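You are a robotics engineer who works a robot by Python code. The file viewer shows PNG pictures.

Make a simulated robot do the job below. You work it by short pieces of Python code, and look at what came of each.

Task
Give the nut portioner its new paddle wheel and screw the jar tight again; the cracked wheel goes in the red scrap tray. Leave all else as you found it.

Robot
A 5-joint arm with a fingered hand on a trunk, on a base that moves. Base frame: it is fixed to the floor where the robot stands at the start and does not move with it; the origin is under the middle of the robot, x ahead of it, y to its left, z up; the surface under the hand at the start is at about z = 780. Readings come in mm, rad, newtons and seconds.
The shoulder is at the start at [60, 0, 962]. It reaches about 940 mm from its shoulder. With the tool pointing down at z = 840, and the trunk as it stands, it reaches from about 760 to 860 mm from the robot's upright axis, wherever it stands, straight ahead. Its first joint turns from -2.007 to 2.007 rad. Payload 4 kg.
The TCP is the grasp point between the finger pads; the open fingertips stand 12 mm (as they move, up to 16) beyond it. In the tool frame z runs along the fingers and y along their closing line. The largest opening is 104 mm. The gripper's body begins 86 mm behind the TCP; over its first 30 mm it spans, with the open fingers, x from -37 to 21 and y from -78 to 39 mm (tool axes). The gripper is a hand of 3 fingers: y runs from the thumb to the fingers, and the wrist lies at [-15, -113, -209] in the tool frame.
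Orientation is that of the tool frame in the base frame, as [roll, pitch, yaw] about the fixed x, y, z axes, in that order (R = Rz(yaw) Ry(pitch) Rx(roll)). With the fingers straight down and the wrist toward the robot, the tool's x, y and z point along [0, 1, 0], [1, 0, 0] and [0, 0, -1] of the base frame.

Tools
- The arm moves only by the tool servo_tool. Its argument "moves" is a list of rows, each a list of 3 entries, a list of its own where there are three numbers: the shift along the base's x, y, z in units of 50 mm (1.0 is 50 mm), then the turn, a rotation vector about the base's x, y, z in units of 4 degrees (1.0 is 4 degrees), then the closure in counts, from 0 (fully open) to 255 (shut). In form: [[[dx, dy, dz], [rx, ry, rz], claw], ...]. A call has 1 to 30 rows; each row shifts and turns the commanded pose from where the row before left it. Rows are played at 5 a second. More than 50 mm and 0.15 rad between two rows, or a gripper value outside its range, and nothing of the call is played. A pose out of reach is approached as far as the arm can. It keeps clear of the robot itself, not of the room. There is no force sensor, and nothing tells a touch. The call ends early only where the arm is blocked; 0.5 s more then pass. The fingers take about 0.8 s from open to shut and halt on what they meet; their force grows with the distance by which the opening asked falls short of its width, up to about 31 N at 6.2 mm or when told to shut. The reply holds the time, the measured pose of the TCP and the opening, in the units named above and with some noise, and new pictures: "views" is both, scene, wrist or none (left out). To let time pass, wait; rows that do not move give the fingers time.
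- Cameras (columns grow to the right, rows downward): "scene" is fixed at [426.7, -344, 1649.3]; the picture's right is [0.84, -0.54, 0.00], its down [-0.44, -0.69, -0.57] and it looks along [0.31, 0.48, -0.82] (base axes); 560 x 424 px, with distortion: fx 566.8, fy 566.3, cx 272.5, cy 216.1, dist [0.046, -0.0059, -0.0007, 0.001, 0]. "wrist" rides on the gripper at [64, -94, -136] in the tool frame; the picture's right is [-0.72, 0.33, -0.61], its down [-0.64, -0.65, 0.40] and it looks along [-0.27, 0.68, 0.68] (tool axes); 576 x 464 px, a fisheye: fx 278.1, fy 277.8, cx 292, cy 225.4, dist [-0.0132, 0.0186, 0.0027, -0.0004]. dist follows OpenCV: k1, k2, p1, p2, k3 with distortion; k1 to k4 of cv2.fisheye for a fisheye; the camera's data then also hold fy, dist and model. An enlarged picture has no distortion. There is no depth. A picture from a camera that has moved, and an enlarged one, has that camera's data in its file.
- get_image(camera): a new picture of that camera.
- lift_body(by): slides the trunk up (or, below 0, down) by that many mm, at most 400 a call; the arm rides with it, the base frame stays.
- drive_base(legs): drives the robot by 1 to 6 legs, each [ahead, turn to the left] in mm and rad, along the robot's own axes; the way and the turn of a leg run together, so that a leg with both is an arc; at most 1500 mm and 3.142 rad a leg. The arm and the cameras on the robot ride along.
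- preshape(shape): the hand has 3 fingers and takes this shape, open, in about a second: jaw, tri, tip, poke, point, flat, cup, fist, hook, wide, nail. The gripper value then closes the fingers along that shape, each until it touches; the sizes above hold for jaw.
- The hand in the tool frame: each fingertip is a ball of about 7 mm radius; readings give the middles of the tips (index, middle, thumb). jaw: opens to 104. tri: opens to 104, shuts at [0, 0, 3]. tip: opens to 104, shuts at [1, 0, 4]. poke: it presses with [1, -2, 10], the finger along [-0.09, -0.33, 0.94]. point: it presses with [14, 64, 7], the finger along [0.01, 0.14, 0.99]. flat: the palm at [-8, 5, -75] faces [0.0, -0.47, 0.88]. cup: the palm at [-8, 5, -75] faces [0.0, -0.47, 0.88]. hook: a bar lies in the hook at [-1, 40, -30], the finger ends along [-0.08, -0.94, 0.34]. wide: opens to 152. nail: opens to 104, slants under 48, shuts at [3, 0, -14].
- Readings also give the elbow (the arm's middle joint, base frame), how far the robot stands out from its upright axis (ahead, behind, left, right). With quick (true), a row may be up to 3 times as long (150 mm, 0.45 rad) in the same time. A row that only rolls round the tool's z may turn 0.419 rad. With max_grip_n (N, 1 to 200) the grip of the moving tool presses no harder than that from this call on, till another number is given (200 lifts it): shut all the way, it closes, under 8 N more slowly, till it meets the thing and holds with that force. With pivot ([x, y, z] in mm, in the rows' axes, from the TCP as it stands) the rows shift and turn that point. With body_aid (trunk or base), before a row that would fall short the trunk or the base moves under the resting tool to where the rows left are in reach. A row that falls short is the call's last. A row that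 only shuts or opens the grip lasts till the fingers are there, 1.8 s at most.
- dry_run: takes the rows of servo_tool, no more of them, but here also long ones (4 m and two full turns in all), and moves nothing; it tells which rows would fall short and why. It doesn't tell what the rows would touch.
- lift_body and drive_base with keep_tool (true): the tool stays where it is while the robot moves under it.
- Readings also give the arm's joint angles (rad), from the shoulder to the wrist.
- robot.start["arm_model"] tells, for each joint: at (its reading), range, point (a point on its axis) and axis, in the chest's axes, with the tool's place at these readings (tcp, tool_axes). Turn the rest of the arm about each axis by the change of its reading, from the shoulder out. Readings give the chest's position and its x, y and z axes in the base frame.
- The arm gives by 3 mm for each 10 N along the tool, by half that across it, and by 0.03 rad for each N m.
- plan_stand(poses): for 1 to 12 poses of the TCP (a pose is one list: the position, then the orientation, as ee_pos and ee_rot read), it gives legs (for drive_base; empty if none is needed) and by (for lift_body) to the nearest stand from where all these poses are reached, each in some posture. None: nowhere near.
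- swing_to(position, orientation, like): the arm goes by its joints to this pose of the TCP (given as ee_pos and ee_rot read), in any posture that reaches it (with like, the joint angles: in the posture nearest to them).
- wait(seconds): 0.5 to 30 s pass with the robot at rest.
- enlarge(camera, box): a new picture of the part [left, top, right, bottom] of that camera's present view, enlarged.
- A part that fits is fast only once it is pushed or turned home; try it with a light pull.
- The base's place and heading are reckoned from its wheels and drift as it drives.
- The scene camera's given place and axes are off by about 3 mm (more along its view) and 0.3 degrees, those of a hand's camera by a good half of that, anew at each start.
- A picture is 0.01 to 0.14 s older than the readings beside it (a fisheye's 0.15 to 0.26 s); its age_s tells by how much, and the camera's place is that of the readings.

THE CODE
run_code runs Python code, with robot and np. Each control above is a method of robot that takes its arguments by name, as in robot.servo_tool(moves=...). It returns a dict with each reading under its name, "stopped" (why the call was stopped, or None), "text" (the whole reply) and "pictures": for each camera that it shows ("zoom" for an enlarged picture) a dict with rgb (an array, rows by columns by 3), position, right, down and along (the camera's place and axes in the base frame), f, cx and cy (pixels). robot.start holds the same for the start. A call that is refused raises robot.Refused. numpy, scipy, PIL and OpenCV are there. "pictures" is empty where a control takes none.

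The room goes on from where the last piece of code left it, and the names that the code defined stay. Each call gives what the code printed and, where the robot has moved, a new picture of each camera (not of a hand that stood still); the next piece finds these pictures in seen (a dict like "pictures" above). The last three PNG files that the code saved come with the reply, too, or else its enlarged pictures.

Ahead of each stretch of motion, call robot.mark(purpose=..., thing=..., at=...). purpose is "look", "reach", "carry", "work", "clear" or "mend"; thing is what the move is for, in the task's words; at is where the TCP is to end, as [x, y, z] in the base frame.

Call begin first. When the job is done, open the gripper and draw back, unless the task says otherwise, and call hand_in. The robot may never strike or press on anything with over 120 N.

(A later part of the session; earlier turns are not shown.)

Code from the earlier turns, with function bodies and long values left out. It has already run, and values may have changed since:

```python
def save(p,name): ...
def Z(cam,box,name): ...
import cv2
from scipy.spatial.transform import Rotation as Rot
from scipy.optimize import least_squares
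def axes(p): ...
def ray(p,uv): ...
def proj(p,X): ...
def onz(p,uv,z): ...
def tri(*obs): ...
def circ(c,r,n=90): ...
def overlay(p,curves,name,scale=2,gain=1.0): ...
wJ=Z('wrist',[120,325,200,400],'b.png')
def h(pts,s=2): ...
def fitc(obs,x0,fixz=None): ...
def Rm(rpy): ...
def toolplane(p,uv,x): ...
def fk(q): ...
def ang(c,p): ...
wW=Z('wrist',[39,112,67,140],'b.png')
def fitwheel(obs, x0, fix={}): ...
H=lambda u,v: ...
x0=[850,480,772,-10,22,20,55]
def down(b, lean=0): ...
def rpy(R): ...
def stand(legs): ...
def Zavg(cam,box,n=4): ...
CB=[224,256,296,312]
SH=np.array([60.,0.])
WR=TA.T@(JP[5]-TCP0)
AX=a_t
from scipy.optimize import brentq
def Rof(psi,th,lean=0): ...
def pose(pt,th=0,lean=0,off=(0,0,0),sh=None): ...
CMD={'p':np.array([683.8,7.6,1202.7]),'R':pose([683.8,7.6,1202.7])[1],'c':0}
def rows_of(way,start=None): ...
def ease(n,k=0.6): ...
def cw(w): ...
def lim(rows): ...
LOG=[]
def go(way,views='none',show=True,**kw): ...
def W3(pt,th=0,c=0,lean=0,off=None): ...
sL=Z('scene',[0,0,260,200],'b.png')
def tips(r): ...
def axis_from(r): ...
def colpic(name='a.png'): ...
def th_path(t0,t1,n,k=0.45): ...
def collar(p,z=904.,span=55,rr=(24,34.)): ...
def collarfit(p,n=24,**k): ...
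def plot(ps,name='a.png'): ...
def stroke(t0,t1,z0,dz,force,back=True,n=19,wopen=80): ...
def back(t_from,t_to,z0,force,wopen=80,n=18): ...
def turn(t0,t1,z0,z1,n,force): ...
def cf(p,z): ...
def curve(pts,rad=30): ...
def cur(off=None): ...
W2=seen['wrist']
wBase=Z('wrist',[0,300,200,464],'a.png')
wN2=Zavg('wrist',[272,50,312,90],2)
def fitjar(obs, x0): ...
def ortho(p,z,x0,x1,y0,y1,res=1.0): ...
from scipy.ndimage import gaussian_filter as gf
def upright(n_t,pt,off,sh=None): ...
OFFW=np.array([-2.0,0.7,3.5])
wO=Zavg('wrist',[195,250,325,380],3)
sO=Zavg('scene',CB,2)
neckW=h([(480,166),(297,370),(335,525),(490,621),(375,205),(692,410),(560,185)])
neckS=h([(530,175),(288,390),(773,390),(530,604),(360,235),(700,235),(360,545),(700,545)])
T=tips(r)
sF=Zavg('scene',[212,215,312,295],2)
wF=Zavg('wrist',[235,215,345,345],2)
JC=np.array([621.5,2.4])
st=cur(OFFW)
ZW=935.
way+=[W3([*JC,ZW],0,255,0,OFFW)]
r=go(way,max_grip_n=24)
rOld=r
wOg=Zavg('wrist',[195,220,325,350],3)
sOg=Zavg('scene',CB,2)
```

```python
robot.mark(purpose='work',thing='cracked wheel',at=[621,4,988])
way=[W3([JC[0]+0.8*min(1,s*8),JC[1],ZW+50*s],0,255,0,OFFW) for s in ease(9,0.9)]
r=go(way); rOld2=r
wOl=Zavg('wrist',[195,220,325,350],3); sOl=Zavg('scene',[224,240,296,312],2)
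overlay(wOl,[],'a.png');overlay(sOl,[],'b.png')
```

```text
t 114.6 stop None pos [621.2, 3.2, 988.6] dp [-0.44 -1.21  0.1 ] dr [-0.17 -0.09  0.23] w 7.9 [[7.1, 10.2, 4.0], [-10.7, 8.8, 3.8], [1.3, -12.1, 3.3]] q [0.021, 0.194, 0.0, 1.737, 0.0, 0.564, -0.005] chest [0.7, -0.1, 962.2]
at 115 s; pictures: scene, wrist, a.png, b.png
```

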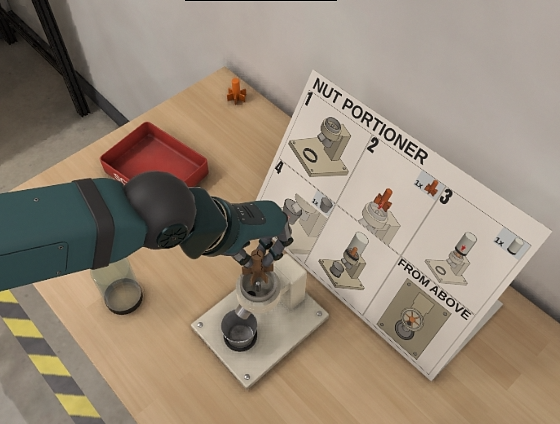

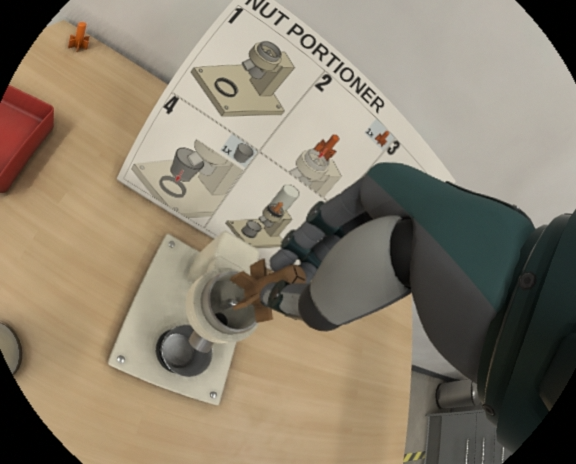

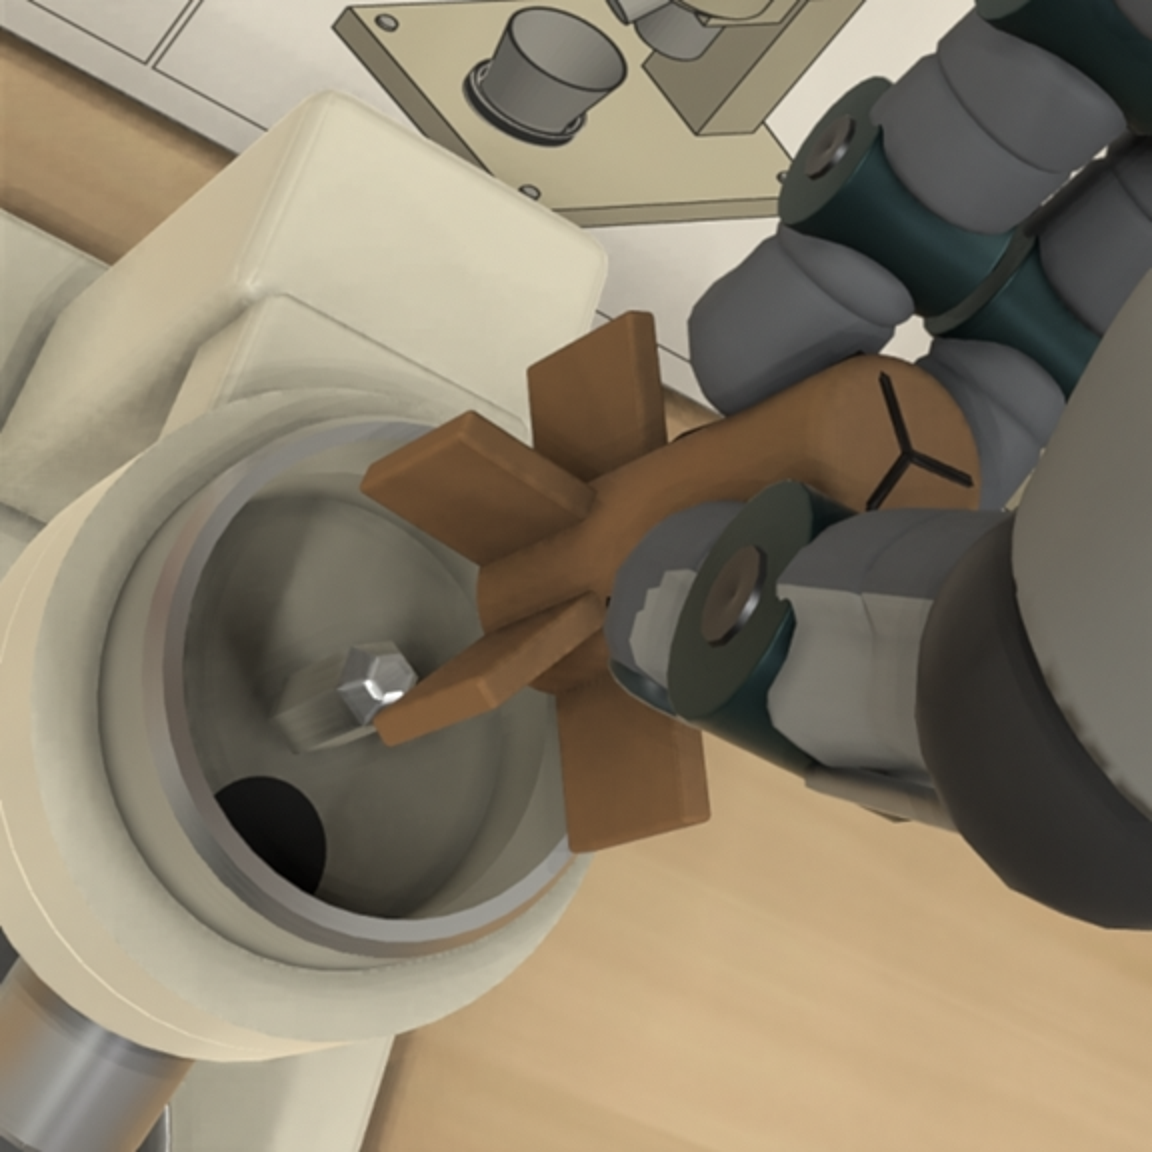

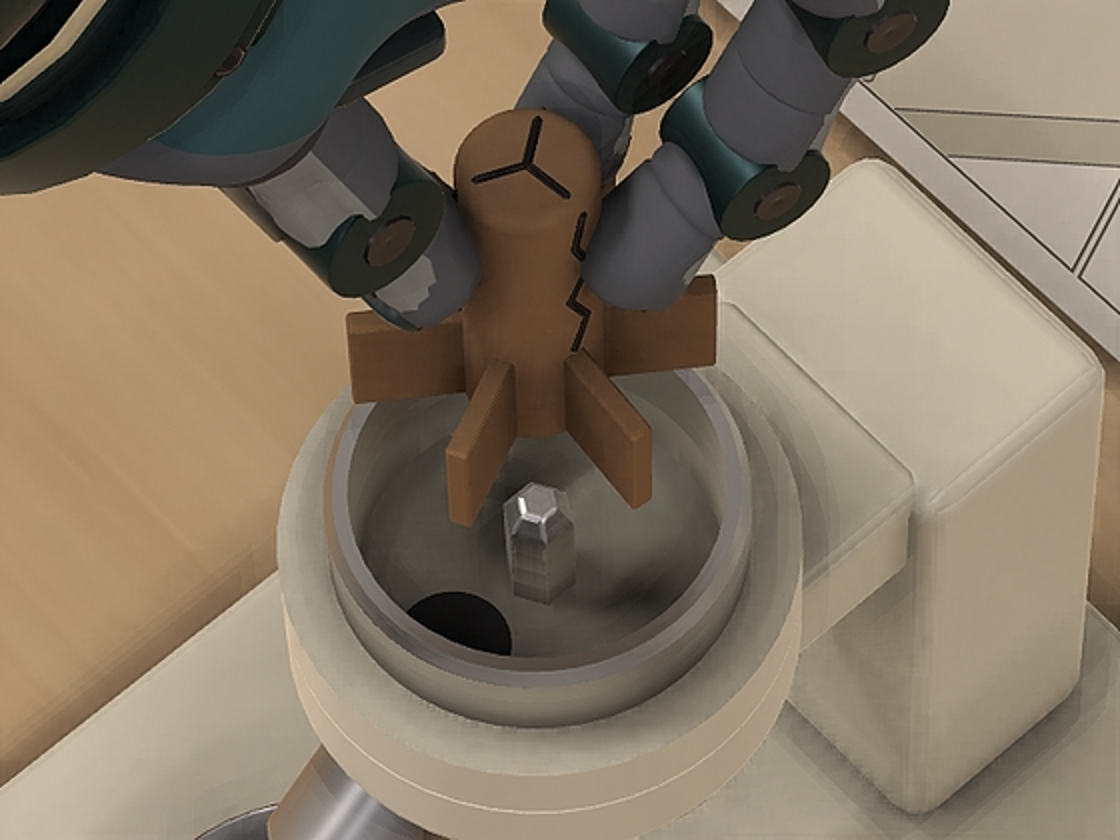

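```python
st=cur(OFFW); TP=np.array([612.,382.])
f,L=curve([st,st+[0,12,6],[600,200,960],[*TP,900],[*TP,822.5]],[10,80,55])
way=[W3(f(u),0,255,0,OFFW) for u in ease(20,0.92)]
print(L,lim(rows_of(way)),robot.dry_run(moves=rows_of(way))['text'])
robot.mark(purpose='carry',thing='cracked wheel',at=[612,383,825])
r=go(way)
a=Z('wrist',[180,190,380,390],'a.png'); b=Z('scene',[90,90,220,220],'b.png')
sS=Zavg('scene',[246,272,272,298],4); overlay(sS,[],'c.png')
```

```text
457.3344852369554 (np.float64(34.665479402347245), np.float64(0.05634898329800613)) every row is in reach
fingertips at the last pose, as now bent (base frame): [[614.0, 395.0, 822.0], [623.0, 380.0, 822.0], [599.0, 378.0, 823.0]]
t 118.9 stop None pos [612.8, 385.7, 826.7] dp [2.49 2.42 0.7 ] dr [ 0.15 -0.01 -0.16] w 8.0 [[5.2, 9.9, 4.4], [-10.5, 9.9, 4.7], [0.9, -12.1, 2.4]] q [-0.586, 0.682, 0.0, 1.478, 0.0, 0.333, 0.002] chest [0.8, -0.0, 962.2]
at 119 s; pictures: scene, wrist, a.png, b.png, c.png
```

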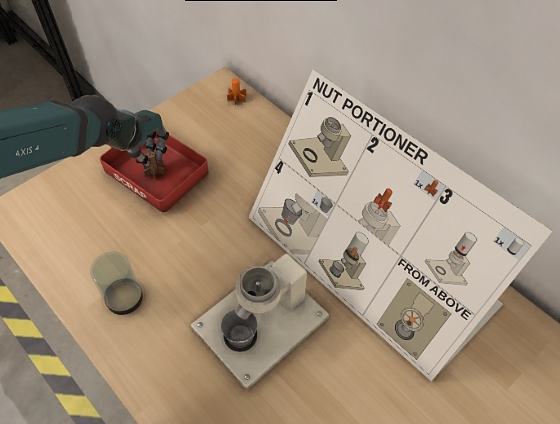

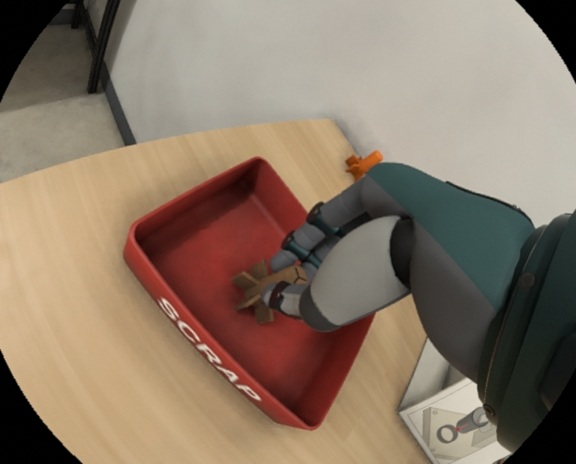

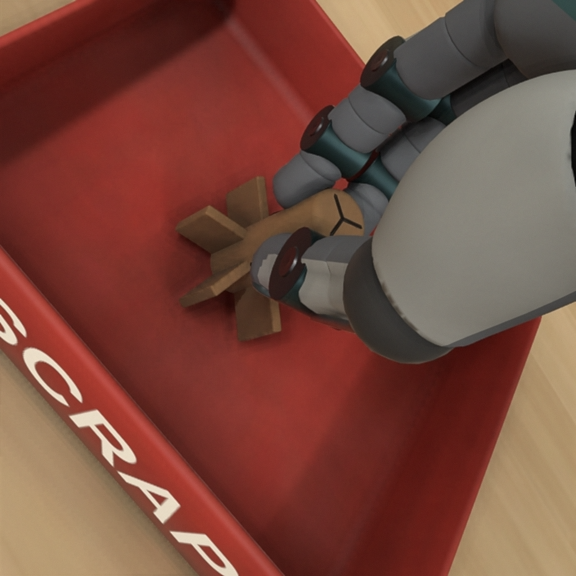

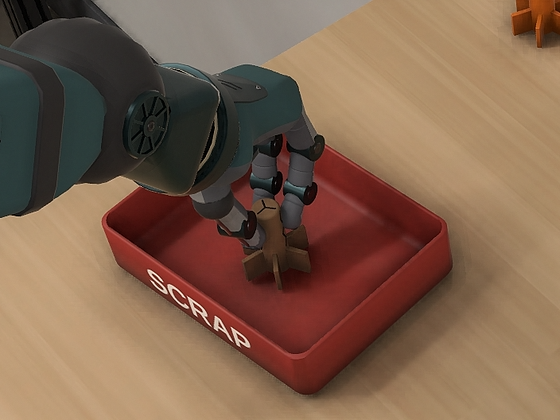

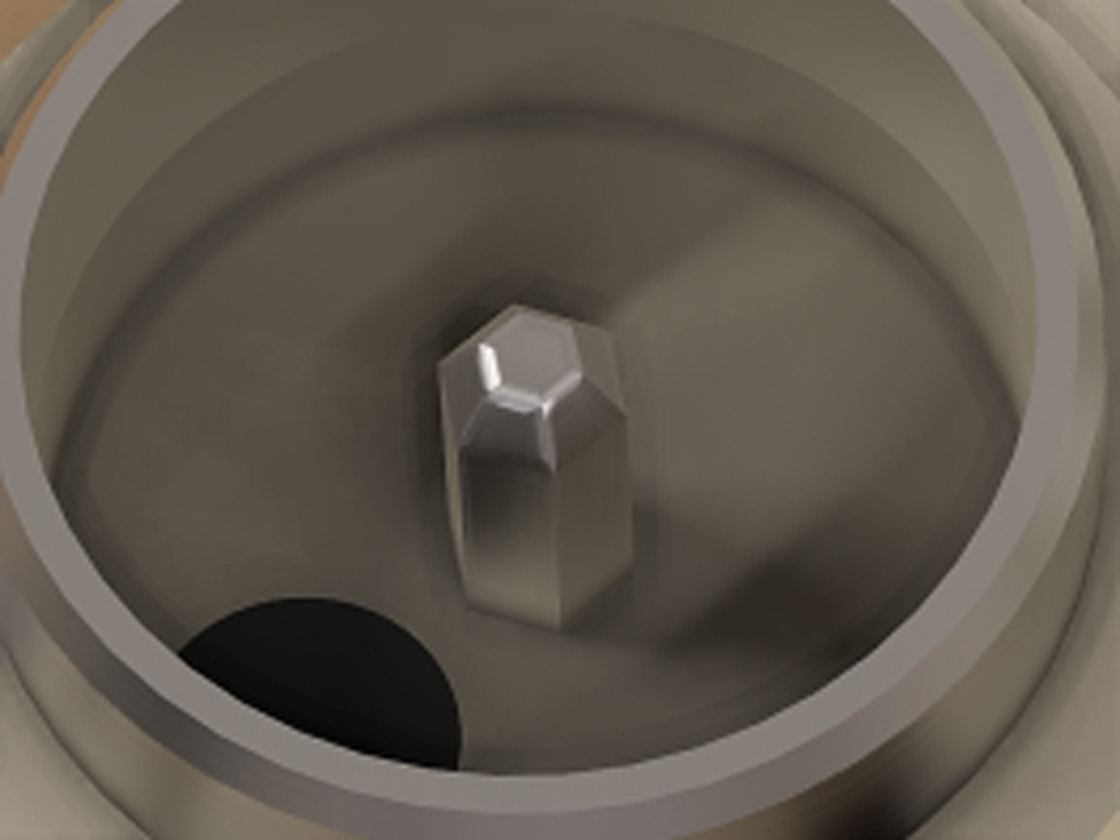

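```python
JS2=np.array([621.0,-0.7])
def zon(p,uv,xy):
    o,d=ray(p,uv); t=((xy-o[:2])@d[:2])/(d[:2]@d[:2]); return o+t*d
print('tip',zon(sS,H(532,356),JS2))
hv=h([(440,366),(461,452),(555,473),(627,416),(612,330),(517,304)])
cz=zon(sS,np.mean(hv,0),JS2);print('shoulder',cz)
V=np.array([onz(sS,uv,cz[2]) for uv in hv]);c_=V.mean(0);print([(round(ang(c_,v)%60,1),round(np.linalg.norm(v-c_),2)) for v in V])
print('floor',zon(sS,H(560,630),c_[:2]+(V[2]-c_)[:2]))
print('old wheel in sO',fitwheel([(sO,[(0,'t',H(750,366)),(-3,'t',H(310,457)),(2,'t',H(386,268)),(0,'hub',H(523,248))]),(wO,[(1,'t',H(452,197)),(-2,'t',H(512,604)),(0,'hub',H(647,324))])],[621,0,898,-20,22,17.3,50],{5:17.3}))
print('wall',[ (onz(sL,uv,0)[:2]@[0.9879,0.1552]-370.2).round(0) for uv in [(190,205),(255,265)]],'rack',onz(sL,(180,243),0))
Wn=seen['wrist'];print('wall2',[(onz(Wn,uv,0)[:2]@[0.9879,0.1552]-370.2).round(0) for uv in [(104,92),(125,144)]])
print('edge',[(onz(W2,uv,780)[:2]@[0.9879,0.1552]-370.2).round(0) for uv in [(0,187),(70,338),(200,457)]])
N_=np.array([0.9879,0.1552]);T_=np.array([-0.1552,0.9879])
def drive_sim(legs,s=(0,0,0)):
    x,y,t=s;out=[]
    for a,b in legs:
        for i in range(50):
            t+=b/100;x+=a/50*np.cos(t);y+=a/50*np.sin(t);t+=b/100;out.append((x,y,t))
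    return np.array(out)
def shoulder(s): return np.array([s[0]+60*np.cos(s[2]),s[1]+60*np.sin(s[2])])
NW=np.array([858.5,484.])
o=drive_sim([[0,1.83],[215,-0.8]]);s2=o[-1];sh2=shoulder(s2)
print(s2,sh2,'edge',370.2-s2[:2]@N_,np.linalg.norm(NW-sh2))
for th in (0,-15,-22,-28,-35):
    p,R,psi=pose([*NW,818],th,0,OFFW,sh2);w=p+R@WR;print(th,round(psi,1),round(np.linalg.norm(w-[*sh2,962]),1))
```

```text
tip [621.08  -0.74 916.2 ]
shoulder [621.15  -0.79 912.85]
[(np.float64(11.6), np.float64(4.65)), (np.float64(11.0), np.float64(4.72)), (np.float64(10.1), np.float64(4.46)), (np.float64(9.8), np.float64(4.51)), (np.float64(9.2), np.float64(4.75)), (np.float64(8.9), np.float64(4.63))]
floor [619.57  -4.94 897.1 ]
old wheel in sO (array([621.29,  -0.49, 897.23, -19.96,  21.76,  17.3 ,  50.02]), np.float64(0.21))
wall [np.float64(585.0), np.float64(593.0)] rack [ 669.29 1454.02   -0.  ]
wall2 [np.float64(593.0), np.float64(603.0)]
edge [np.float64(-3.0), np.float64(-19.0), np.float64(-18.0)]
[ 29.37 207.24   1.03] [ 60.26 258.68] edge 309.01780091281125 829.4284192917013
0 14.9 718.4
-15 34.9 710.5
-22 42.9 699.4
-28 48.7 687.4
-35 54.4 671.9
at 119 s; pictures: none, as the robot has not moved
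```

```python
def toolpl(p,uv,x,P,R,corr=np.array([0,3.1,0.6])):
    o,d=ray(p,uv); o=R.T@(o+corr-P); d=R.T@d; return (o+d*(x-o[0])/d[0]).round(1)
rr=LOG[[i for i,q in enumerate(LOG) if abs(q['time']-109.1)<0.05][0]];P_=np.array(rr['ee_pos']);R_=Rm(rr['ee_rot'])
print('w40',[toolpl(sF,H(*uv),x,P_,R_) for uv,x in [((838,403),-20),((910,260),-22),((727,302),-2)]],toolpl(wF,H(640,62),15,P_,R_))
P_=np.array(rOld['ee_pos']);R_=Rm(rOld['ee_rot'])
print('w9',[toolpl(sOg,H(*uv),x,P_,R_) for uv,x in [((826,290),-20),((958,96),-22)]],toolpl(wOg,H(840,143),15,P_,R_))
print('front edge',[(onz(wBase,uv,780)[:2]@N_-370.2).round(1) for uv in h([(612,0),(1152,505)])])
print('back edge',[(onz(p,uv,780)[:2]@N_-370.2).round(1) for p,uv in [(wN2,(100,35)),(wN2,(505,572)),(wW,H(70,0)),(wW,H(1150,650)),(sL,(478,138)),(sL,(559,195))]],'wheel',NW@N_-370.2)
wl=Z('wrist',[70,60,160,160],'a.png'); sl=Z('scene',[60,55,150,135],'b.png'); wk=Z('wrist',[310,100,400,190],'c.png')
```

```text
w40 [array([-20. ,  41.7,  -8.3]), array([-22. ,  50.4, -38.3]), array([ -2. ,  35.9, -13.5])] [ 15.   33.9 -13.5]
w9 [array([-20. ,  23.8,  -7.7]), array([-22. ,  36.7, -35. ])] [15.  23.1 -9.4]
front edge [np.float64(-0.9), np.float64(2.4)]
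back edge [np.float64(602.0), np.float64(603.2), np.float64(599.1), np.float64(600.4), np.float64(596.1), np.float64(603.6)] wheel 553.0289500000001
at 119 s; pictures: a.png, b.png, c.png
```

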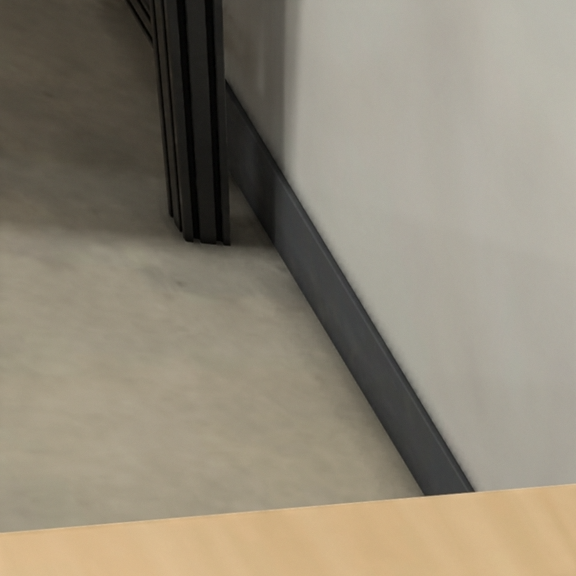

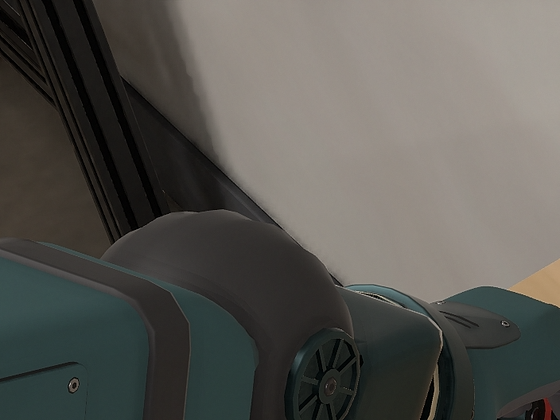

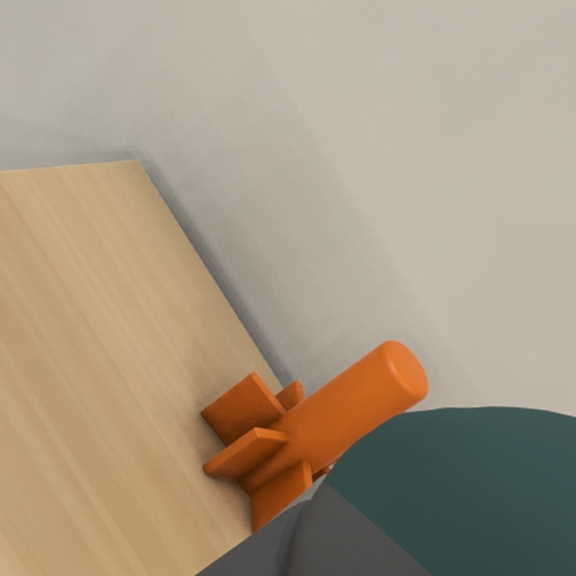

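```python
print('baseboard foot',[(onz(wl,uv,0)[:2]@N_-370.2).round(0) for uv in [(273,243),(424,494)]])
def knuck(w):
    k=(w-9)/31.6
    dip=np.array([-20,23.8+k*17.9,-8]);pip=np.array([-22,36.7+k*13.7,-35-3.3*k]);pts=[]
    for c_,rad in ((dip,8.5),(pip,9.5)):
        for dx in (0,38):
            for a in np.radians(np.arange(0,360,20)): pts.append(c_+[dx,rad*np.cos(a),rad*np.sin(a)])
    pts+=[[-28,39,-86],[21,39,-86],[-28,45,-68],[21,45,-68]]
    return np.array(pts)
for tt in (258,):
  for th in (-20,-25,-30,-35,-40):
    p,R,psi=pose([*NW,818],th,0,OFFW,sh2);w=p+R@WR
    print(th,round(psi,1),'wrist dist',round(np.linalg.norm(w-[*sh2,962]),1),'max n',[round(((p+knuck(ww)@R.T)[:,:2]@N_).max()-370.2,1) for ww in (28,34,40)])
```

```text
baseboard foot [np.float64(596.0), np.float64(600.0)]
-20 40.7 wrist dist 702.9 max n [np.float64(601.4), np.float64(603.5), np.float64(605.6)]
-25 45.9 wrist dist 693.6 max n [np.float64(596.9), np.float64(598.9), np.float64(600.8)]
-30 50.4 wrist dist 683.1 max n [np.float64(592.0), np.float64(594.4), np.float64(596.9)]
-35 54.4 wrist dist 671.9 max n [np.float64(589.4), np.float64(591.8), np.float64(594.2)]
-40 57.8 wrist dist 660.5 max n [np.float64(587.1), np.float64(589.3), np.float64(591.5)]
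at 119 s; pictures: none, as the robot has not moved
```

```python
robot.mark(purpose='clear',thing='cracked wheel',at=[522,320,925])
p_,R_,_=W3([*TP,820],0,255,0,OFFW)
go([(p_,R_,255),(p_,R_,cw(36))])
def Rpark(psi): return Rof(psi,0,-np.degrees(np.arccos(AX[2])))
print(Rpark(40)@AX)
st=cur(OFFW); f,L=curve([st,st+[0,0,75],[522,320,925]],[45])
way=[]
for u in ease(12,0.8):
    k=np.clip((u-0.15)/0.85,0,1); k=k*k*(3-2*k)*0.4+k*0.6
    if k<0.999: way.append(W3(f(u),0,cw(36),-37*k,OFFW))
    else:
        psi=pose(f(u),0,-36,OFFW)[2]; R=Rpark(psi); way.append((f(u)-R@OFFW,R,cw(36)))
print(psi,L,lim(rows_of(way)),robot.dry_run(moves=rows_of(way))['text'])
r=go(way); print(r['text'])
```

```text
t 120.2 stop None pos [610.6, 385.4, 824.8] dp [0.29 2.12 1.3 ] dr [0.07 0.   0.07] w 35.5 [[6.7, 24.6, 4.0], [-10.8, 25.1, 4.2], [0.6, -25.8, 3.1]] q [-0.588, 0.682, 0.0, 1.485, 0.0, 0.325, 0.003] chest [0.6, -0.0, 962.2]
[ 0. -0. -1.]
33.65820289243944 176.30078247604376 (np.float64(20.741550880287505), np.float64(0.10914696999023994)) every row is in reach
fingertips at the last pose, as now bent (base frame): [[533.0, 338.0, 910.0], [542.0, 324.0, 910.0], [503.0, 311.0, 941.0]]
t 123.0 stop None pos [522.5, 322.6, 928.4] dp [0.32 0.08 0.18] dr [ 0.24 -0.26 -0.24] w 35.7 [[6.7, 24.6, 4.0], [-10.8, 25.1, 4.2], [0.6, -25.8, 3.1]] q [-0.583, 0.679, 0.0, 1.101, 0.0, 1.354, 0.0] chest [0.7, -0.0, 962.2]
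time: 123.0
ee_pos: [522.5, 322.6, 928.4]
ee_rot: [-2.502, -0.001, 2.154]
grip_width: 35.7
shape: jaw
fingertips: [[6.7, 24.6, 4.0], [-10.8, 25.1, 4.2], [0.6, -25.8, 3.1]]
joint angles: [-0.583, 0.679, 0.0, 1.101, 0.0, 1.354, 0.0]
elbow: [262.1, 131.4, 1202.6]
joints allow a turn about the tool's z of: [0.0, 0.0]
trunk travel left (down, up): [-475.0, 515.0]
robot x, y, heading: [-2.9, -0.8, 0.003]
stands out: [612.0, 286.0, 398.0, 326.0]
chest position: [0.7, -0.0, 962.2]
chest axes: [[1.0, 0.0, -0.0001], [0.0, 1.0, -0.0002], [0.0001, 0.0002, 1.0]]
at 123 s; pictures: scene, wrist
```

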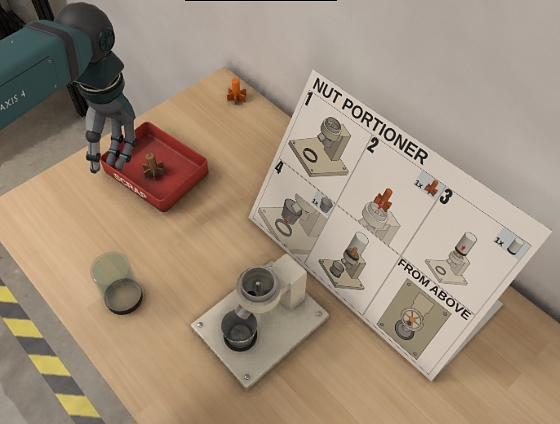

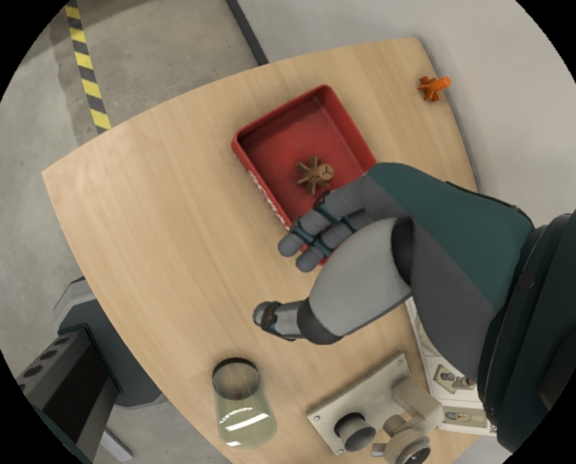

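```python
W4=seen['wrist']
wb=Z('wrist',[10,265,200,464],'a.png'); overlay(wb,[circ([0,0,100],296),circ([0,0,200],286)],'a.png',gain=1.6)
wN4=Zavg('wrist',[412,66,456,110],3); overlay(wN4,[],'b.png',scale=1)
wM4=Zavg('wrist',[295,345,455,464],3); overlay(wM4,[],'c.png',scale=1)
print(W4['position'])
```

```text
[ 490.5  381.  1094.4]
at 123 s; pictures: a.png, b.png, c.png
```

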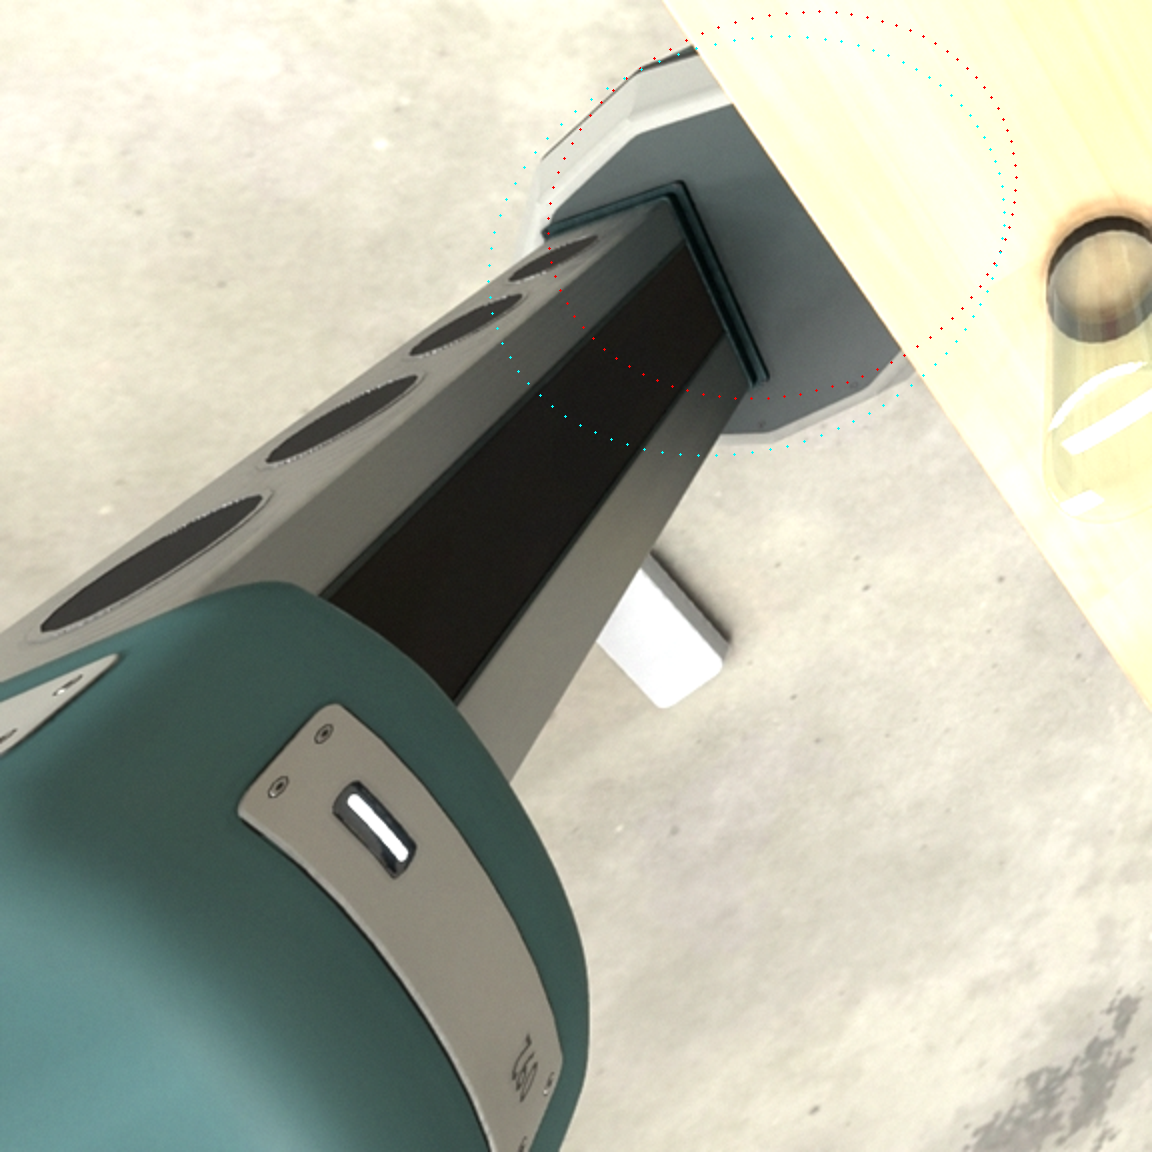

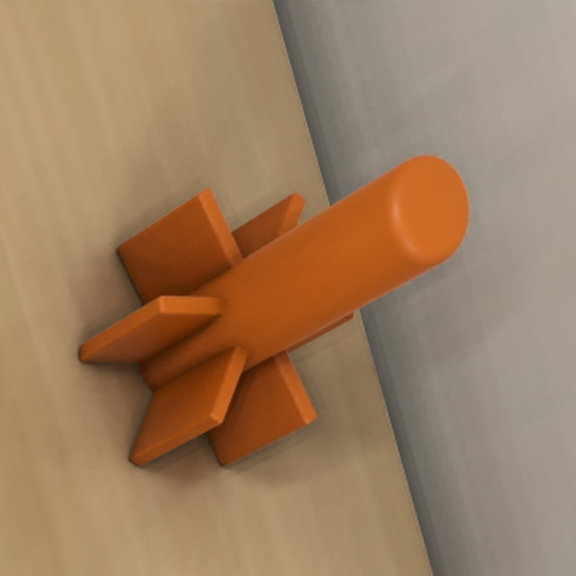

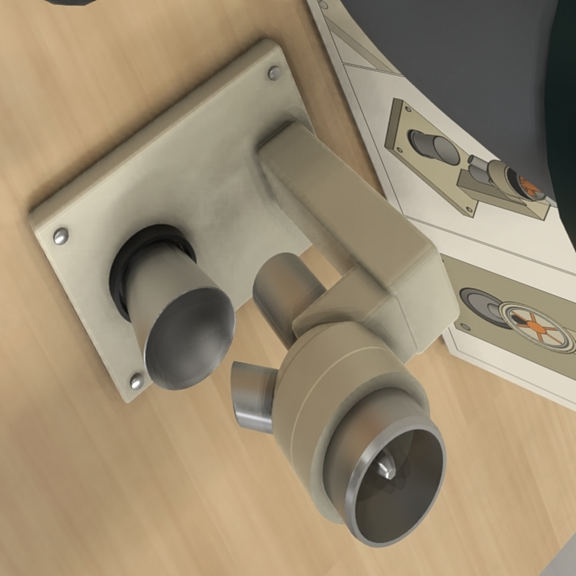

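```python
print([onz(wb,uv,0)[:2].round(0).tolist() for uv in h([(652,553),(730,645)])])
print('left corner',onz(W4,(42,172),780))
oN4=(wN4,[(-4,'t',(206,189)),(-4,'b',(119,251)),(-3,'t',(162,302)),(-3,'b',(81,354)),(-2,'t',(216,421)),(-2,'b',(135,463)),(-1,'t',(311,419)),(1,'t',(301,196)),(0,'hub',(430,208))])
print(fitwheel([oN4],x0,{2:780,6:50}))
legs=[[0,1.83],[215,-0.8]]
o=drive_sim(legs); print('min edge distance of side',min(370.2-s[:2]@N_-max(296,326*abs(np.sin(s[2]-0.156))+40*abs(np.cos(s[2]-0.156))) for s in o))
```

```text
[[-416.0, -492.0], [-380.0, -711.0]]
left corner [298.18 483.52 780.  ]
(array([861.6 , 482.46, 780.  ,  -8.08,  21.97,  18.13,  50.  ]), np.float64(0.2))
min edge distance of side 13.017800912811254
at 123 s; pictures: none, as the robot has not moved
```

```python
robot.mark(purpose='reach',thing='new paddle wheel',at=[858,486,822])
r=robot.drive_base(legs=legs,keep_tool=True); LOG.append(r); print(r['text'])
```

```text
time: 144.6
ee_pos: [520.5, 324.2, 929.6]
ee_rot: [-2.498, 0.0, 2.162]
grip_width: 35.7
shape: jaw
fingertips: [[6.7, 24.6, 4.0], [-10.8, 25.1, 4.2], [0.6, -25.8, 3.1]]
joint angles: [0.88, 0.375, 0.0, 1.583, 0.0, 1.182, -0.445]
elbow: [221.3, 283.6, 1265.3]
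trunk travel left (down, up): [-475.0, 515.0]
robot x, y, heading: [29.5, 206.7, 1.023]
stands out: [436.0, 286.0, 326.0, 441.0]
chest position: [31.5, 207.1, 961.3]
chest axes: [[0.5191, 0.8547, 0.0001], [-0.8547, 0.5191, 0.0], [-0.0001, -0.0001, 1.0]]
at 145 s; pictures: scene, wrist
```

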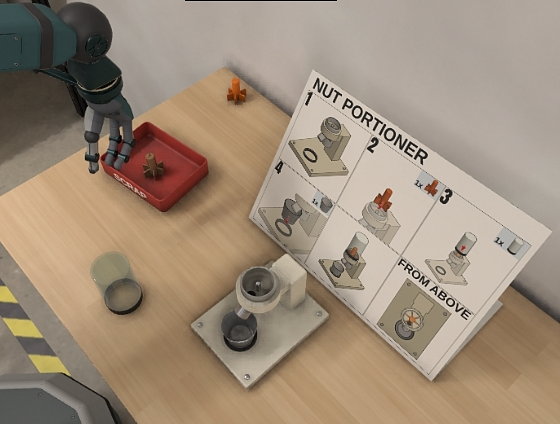

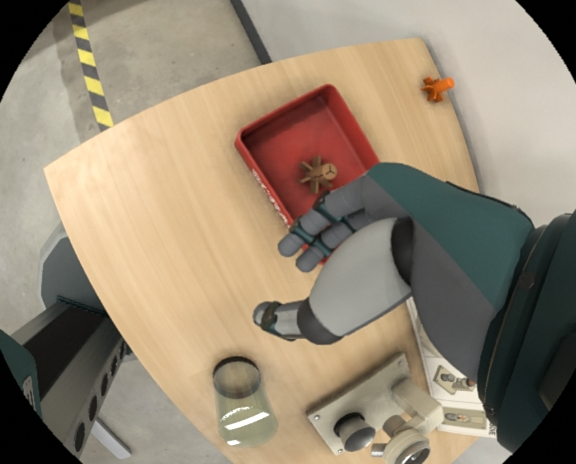

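```python
def setbase(r):
    global SH,CH
    CH=np.array(r['chest position']); SH=CH[:2]+60*np.array(r['chest axes'][0][:2]); print('shoulder',SH)
setbase(r)
print(robot.dry_run(moves=[[[0,0,0],[0,0,0],int(cw(36))]])['text']); print(tips(r), CMD['p']+np.array(r['fingertips'])@CMD['R'].T)
wN5=Zavg('wrist',[412,66,456,110],3); wM5=Zavg('wrist',[295,345,455,464],3)
overlay(wN5,[],'b.png',scale=1); overlay(wM5,[],'c.png',scale=1)
print(wN4['position'],wN5['position'])
def shift(pa,pb,z,box):
    a=ortho(pa,z,*box,res=0.25);b=ortho(pb,z,*box,res=0.25)
    win=cv2.createHanningWindow(a.shape[::-1],cv2.CV_64F); d,q=cv2.phaseCorrelate(gf(a,1),gf(b,1),win); return np.array(d)*0.25,round(q,2)
print('wheel',shift(wN4,wN5,797,(835,885,457,507)),'plate',shift(wM4,wM5,792,(515,560,25,70)),shift(wM4,wM5,792,(535,575,-90,-50)),'neck',shift(wM4,wM5,920,(590,650,-30,30)))
```

```text
shoulder [ 62.65 258.38]
every row is in reach
fingertips at the last pose, as now bent (base frame): [[532.0, 339.0, 911.0], [542.0, 324.0, 911.0], [502.0, 311.0, 942.0]]
[[531.11 339.39 911.64]
 [541.1  325.02 911.18]
 [501.49 312.16 942.6 ]] [[532.82 337.65 910.22]
 [542.75 323.24 909.76]
 [503.14 310.57 941.27]]
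[ 490.5  381.  1094.4] [ 489.9  382.6 1093.4]
wheel (array([3.3 , 0.94]), 0.88) plate (array([0.75, 2.24]), 0.61) (array([0.42, 2.55]), 0.85) neck (array([0.08, 2.03]), 0.8)
at 145 s; pictures: scene, wrist, b.png, c.png
```

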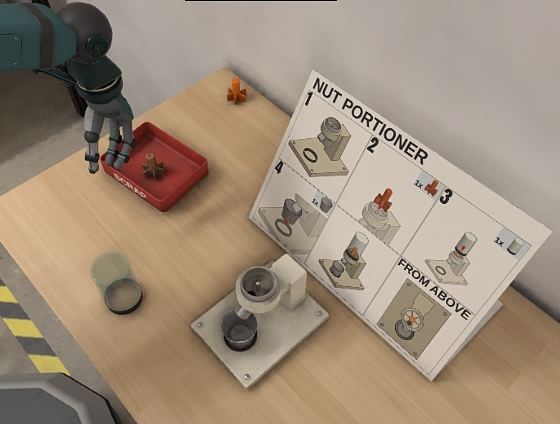

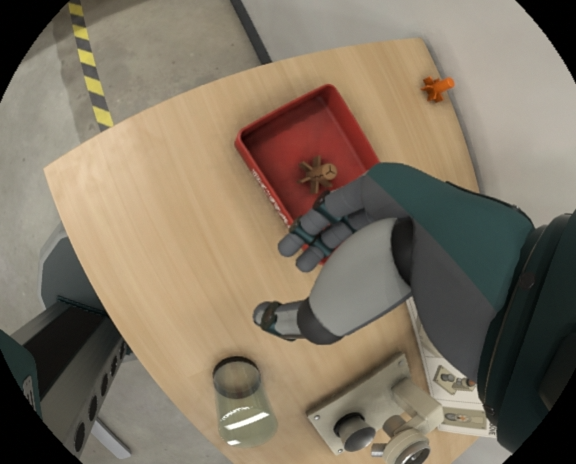

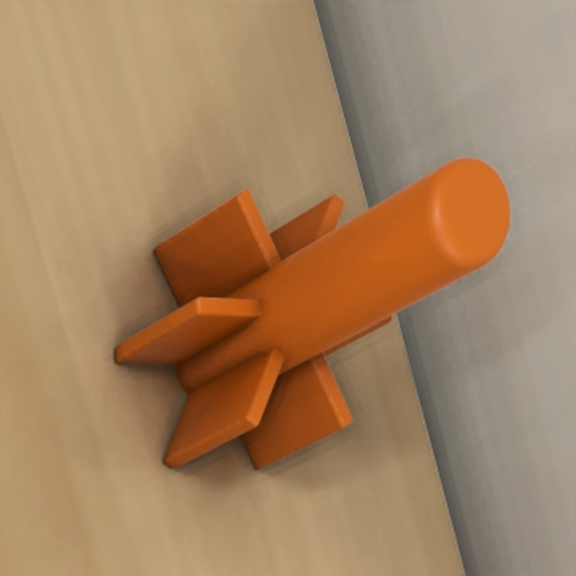

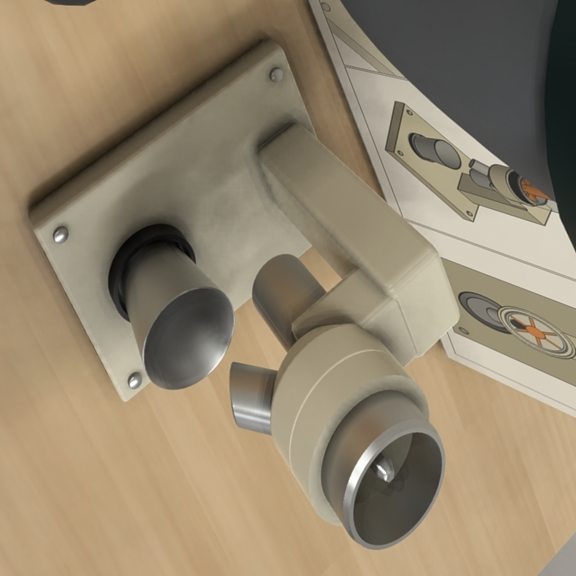

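```python
CMD['p']=CMD['p']+[-0.8,1.0,1.0]
RV=Rpark(0)
def R2(b,al,rho): return Rot.from_euler('z',b,degrees=True).as_matrix()@Rot.from_euler('y',-al,degrees=True).as_matrix()@Rot.from_euler('z',rho,degrees=True).as_matrix()@RV
def pose2(pt,al,rho,off):
    pt=np.array(pt,float); b0=np.degrees(np.arctan2(*(pt[:2]-SH)[::-1]))
    def f(b):
        d=(pt+R2(b,al,rho)@(WR-off))[:2]-SH; return np.cos(np.radians(b))*d[1]-np.sin(np.radians(b))*d[0]
    b=brentq(f,b0-40,b0+40);R=R2(b,al,rho);return pt-R@off,R
def inv2(p,R):
    w=p+R@WR;b=np.degrees(np.arctan2(*(w[:2]-SH)[::-1]))
    s=least_squares(lambda x:Rot.from_matrix(R2(b,x[0],x[1])@R.T).as_rotvec(),[30.,0.]);return s.x
def smooth(k): k=np.clip(k,0,1); return 0.5*k+0.5*k*k*(3-2*k)
def travel(pts,rad,Rend_pose,n,c0,c1,off,u0=0,u1=1,k=0.85,cu=(0,1)):
    f,L=curve([cur(off)]+pts,rad); A=inv2(CMD['p'],CMD['R']);B=inv2(*Rend_pose[:2]);way=[]
    for u in ease(n,k):
        s=smooth((u-u0)/(u1-u0)); way.append((*pose2(f(u),*(A+(B-A)*s),off),c0+(c1-c0)*np.clip((u-cu[0])/(cu[1]-cu[0]),0,1)))
    print('L',round(L),A,B,lim(rows_of(way)),robot.dry_run(moves=rows_of(way))['text'])
    return way
NW=np.array([862.,485.5]); THW=-30.
pre=np.array([NW[0]-14,NW[1]-3,858])
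way=travel([[800,468,905],pre],[60],pose(pre,THW,0,OFFW),16,cw(36),cw(33),OFFW,0,0.85)
r=go(way)
wA=Zavg('wrist',[200,210,330,340],3); sAp=Zavg('scene',[200,45,272,117],2)
overlay(wA,[circ([*NW,780],22),circ([*NW,830],8.7)],'a.png');overlay(sAp,[],'b.png')
```

```text
L 380 [ 0.   25.39] [46.24 43.81] (np.float64(34.65067113765238), np.float64(0.1234868999972724)) every row is in reach
fingertips at the last pose, as now bent (base frame): [[858.0, 506.0, 853.0], [869.0, 497.0, 862.0], [829.0, 463.0, 857.0]]
t 148.2 stop None pos [841.4, 483.5, 860.0] dp [-3.46 -0.67 -0.03] dr [-0.11  0.06  0.02] w 34.5 [[6.2, 23.6, 3.5], [-10.9, 23.8, 3.7], [0.3, -24.7, 2.7]] q [0.728, 1.059, 0.0, 0.749, 0.0, 0.529, -0.764] chest [31.5, 207.2, 961.3]
at 148 s; pictures: scene, wrist, a.png, b.png
```

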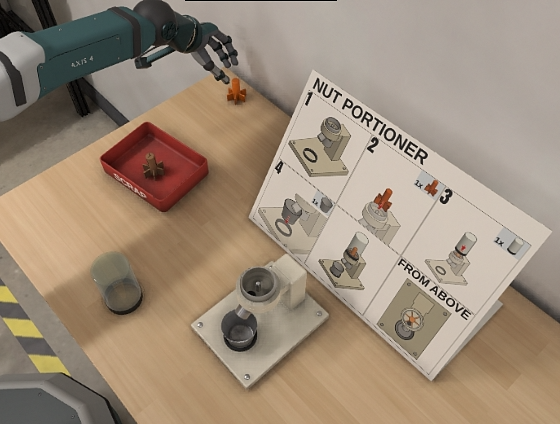

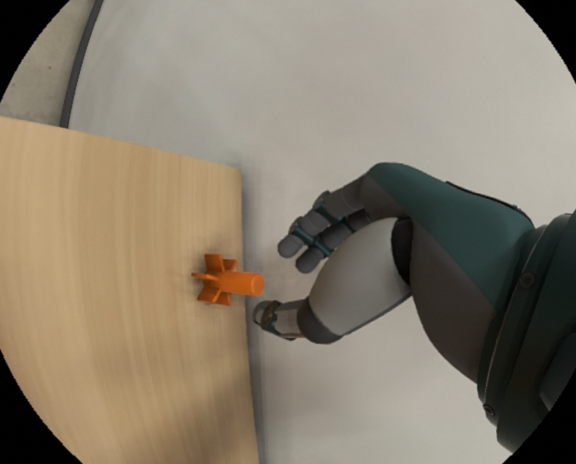

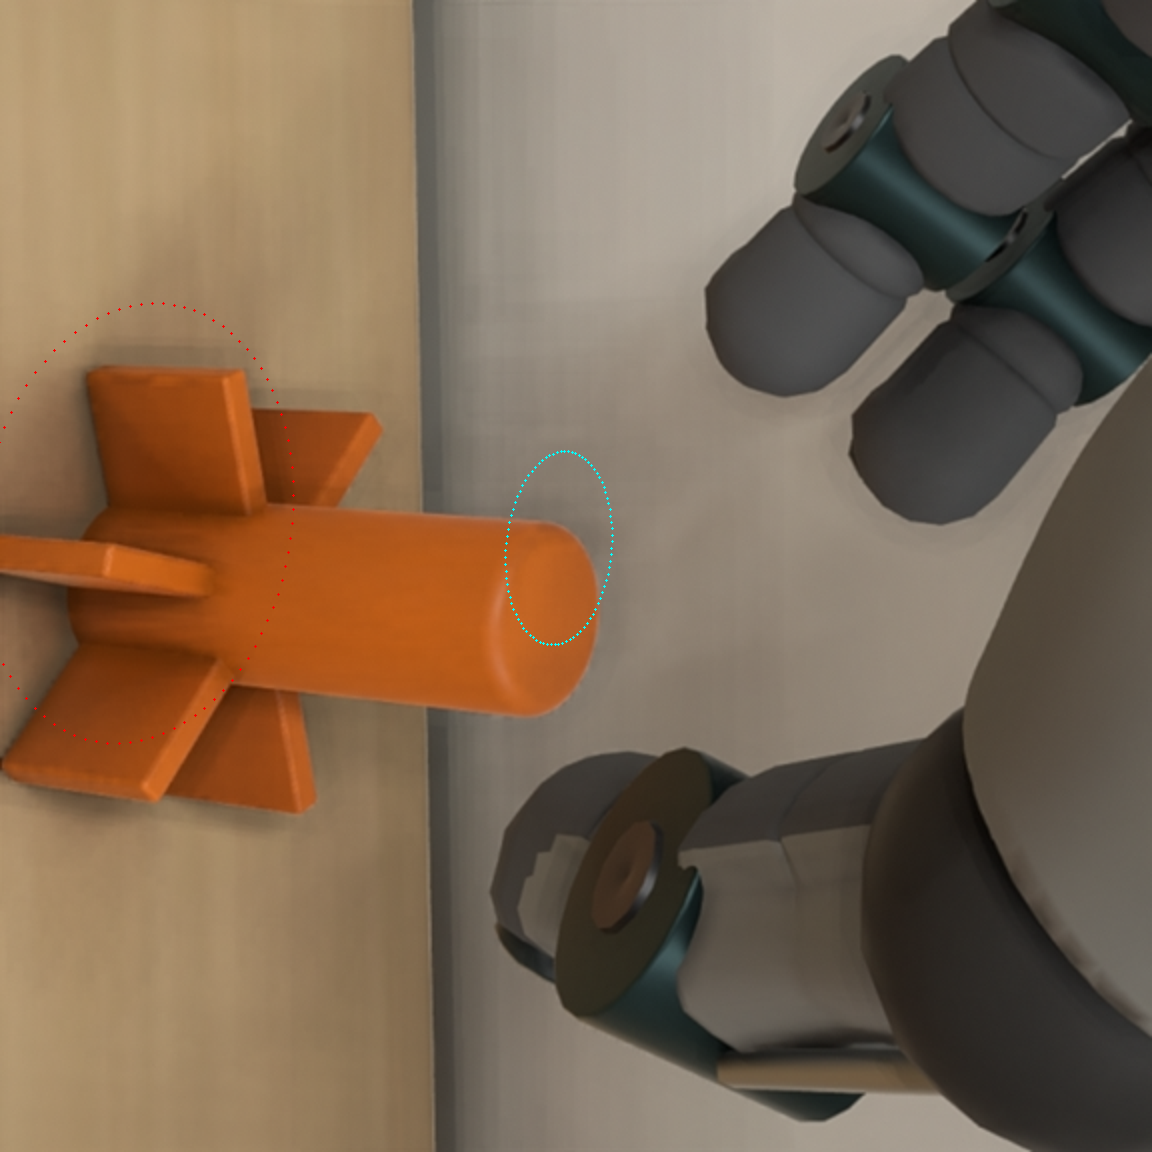

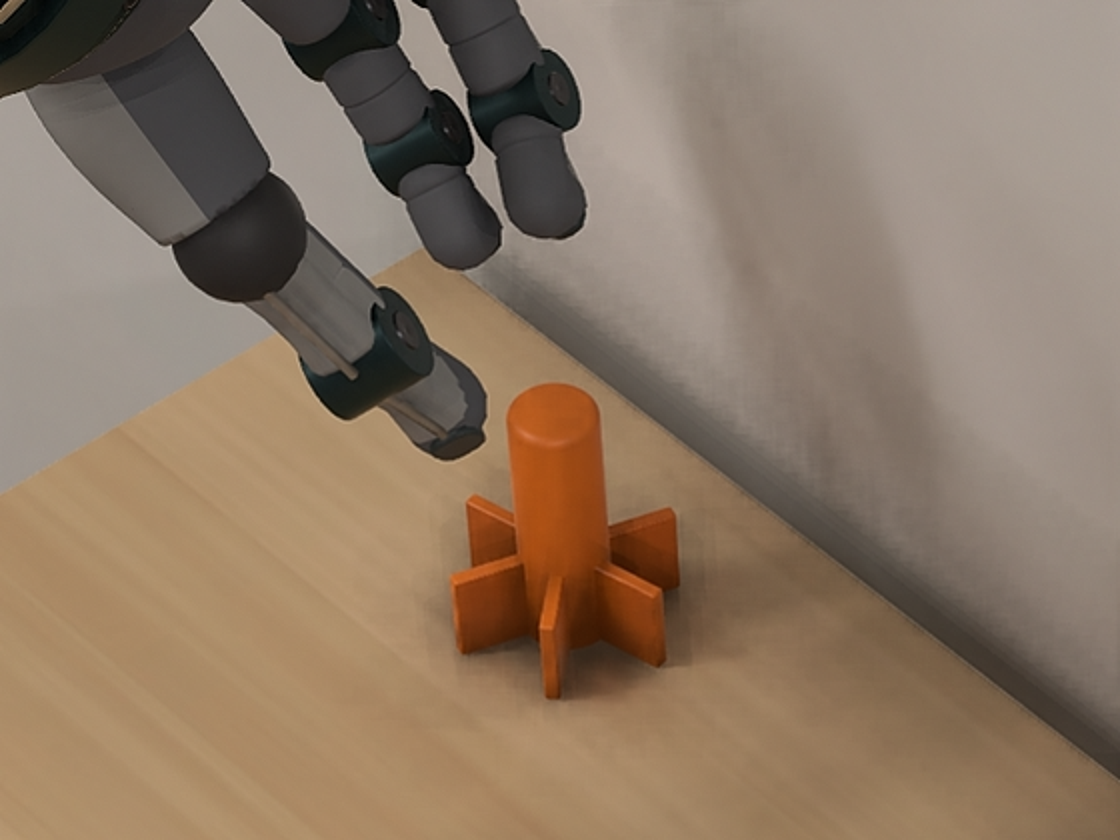

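```python
def corrected(p,T,uvs):
    "shift the camera so that it sees the known points T at uvs"
    ds=[]
    for t,uv in zip(T,uvs):
        o,d=ray(p,uv); v=t-o; ds.append(v-d*(v@d))
    q=dict(p); q['position']=np.array(p['position'])+np.mean(ds,0); return q,np.array(ds)
def campose(p):  # tool pose implied by a wrist picture
    return p
T=tips(r); Rn=Rm(r['ee_rot'])
wAc,d=corrected(wA,T[:2],h([(785,317),(935,440)])); print(d@Rn)
sAc,d=corrected(sAp,T,h([(460,228),(548,198),(448,420)])); print(d)
rr=LOG[[i for i,q in enumerate(LOG) if abs(q['time']-109.1)<0.05][0]]
print('earlier',corrected(wF,tips(rr)[:2],h([(572,255),(715,372)]))[1]@Rm(rr['ee_rot']))
LA=[(2,'t',H(233,371)),(2,'b',H(91,372)),(3,'t',H(107,561)),(4,'t',H(151,795)),(4,'b',H(5,768)),(5,'t',H(307,808)),(1,'t',H(377,421)),(0,'hub',H(545,618))]
LS=[(0,'t',H(673,511)),(-1,'t',H(658,591)),(-2,'t',H(547,629)),(-3,'t',H(454,578)),(-4,'t',H(471,499)),(-1,'b',H(661,664)),(-2,'b',H(552,696)),(-3,'b',H(461,650)),(0,'hub',H(554,413))]
x0=[860,480,780,-8,22,17.5,50]
print(fitwheel([(wAc,LA),(sAc,LS)],x0)); print(fitwheel([(wAc,LA)],x0,{4:21.8,5:17.5,6:50})); print(fitwheel([(sAc,LS)],x0,{2:780}))
```

```text
[[ 0.55 -2.23  2.15]
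 [ 1.16 -2.24  2.58]]
[[-1.99  0.98 -0.02]
 [-3.13  1.86  0.22]
 [-1.69  3.86  3.05]]
earlier [[3.15 1.06 0.43]
 [2.1  0.43 0.79]]
(array([855.07, 477.76, 782.05,  -8.07,  21.66,  17.5 ,  48.78]), np.float64(0.28))
(array([856.44, 477.47, 780.15,  -8.38,  21.81,  17.51,  49.99]), np.float64(0.21))
(array([856.48, 480.1 , 780.  ,  -8.17,  21.72,  17.48,  49.15]), np.float64(0.13))
at 148 s; pictures: none, as the robot has not moved
```

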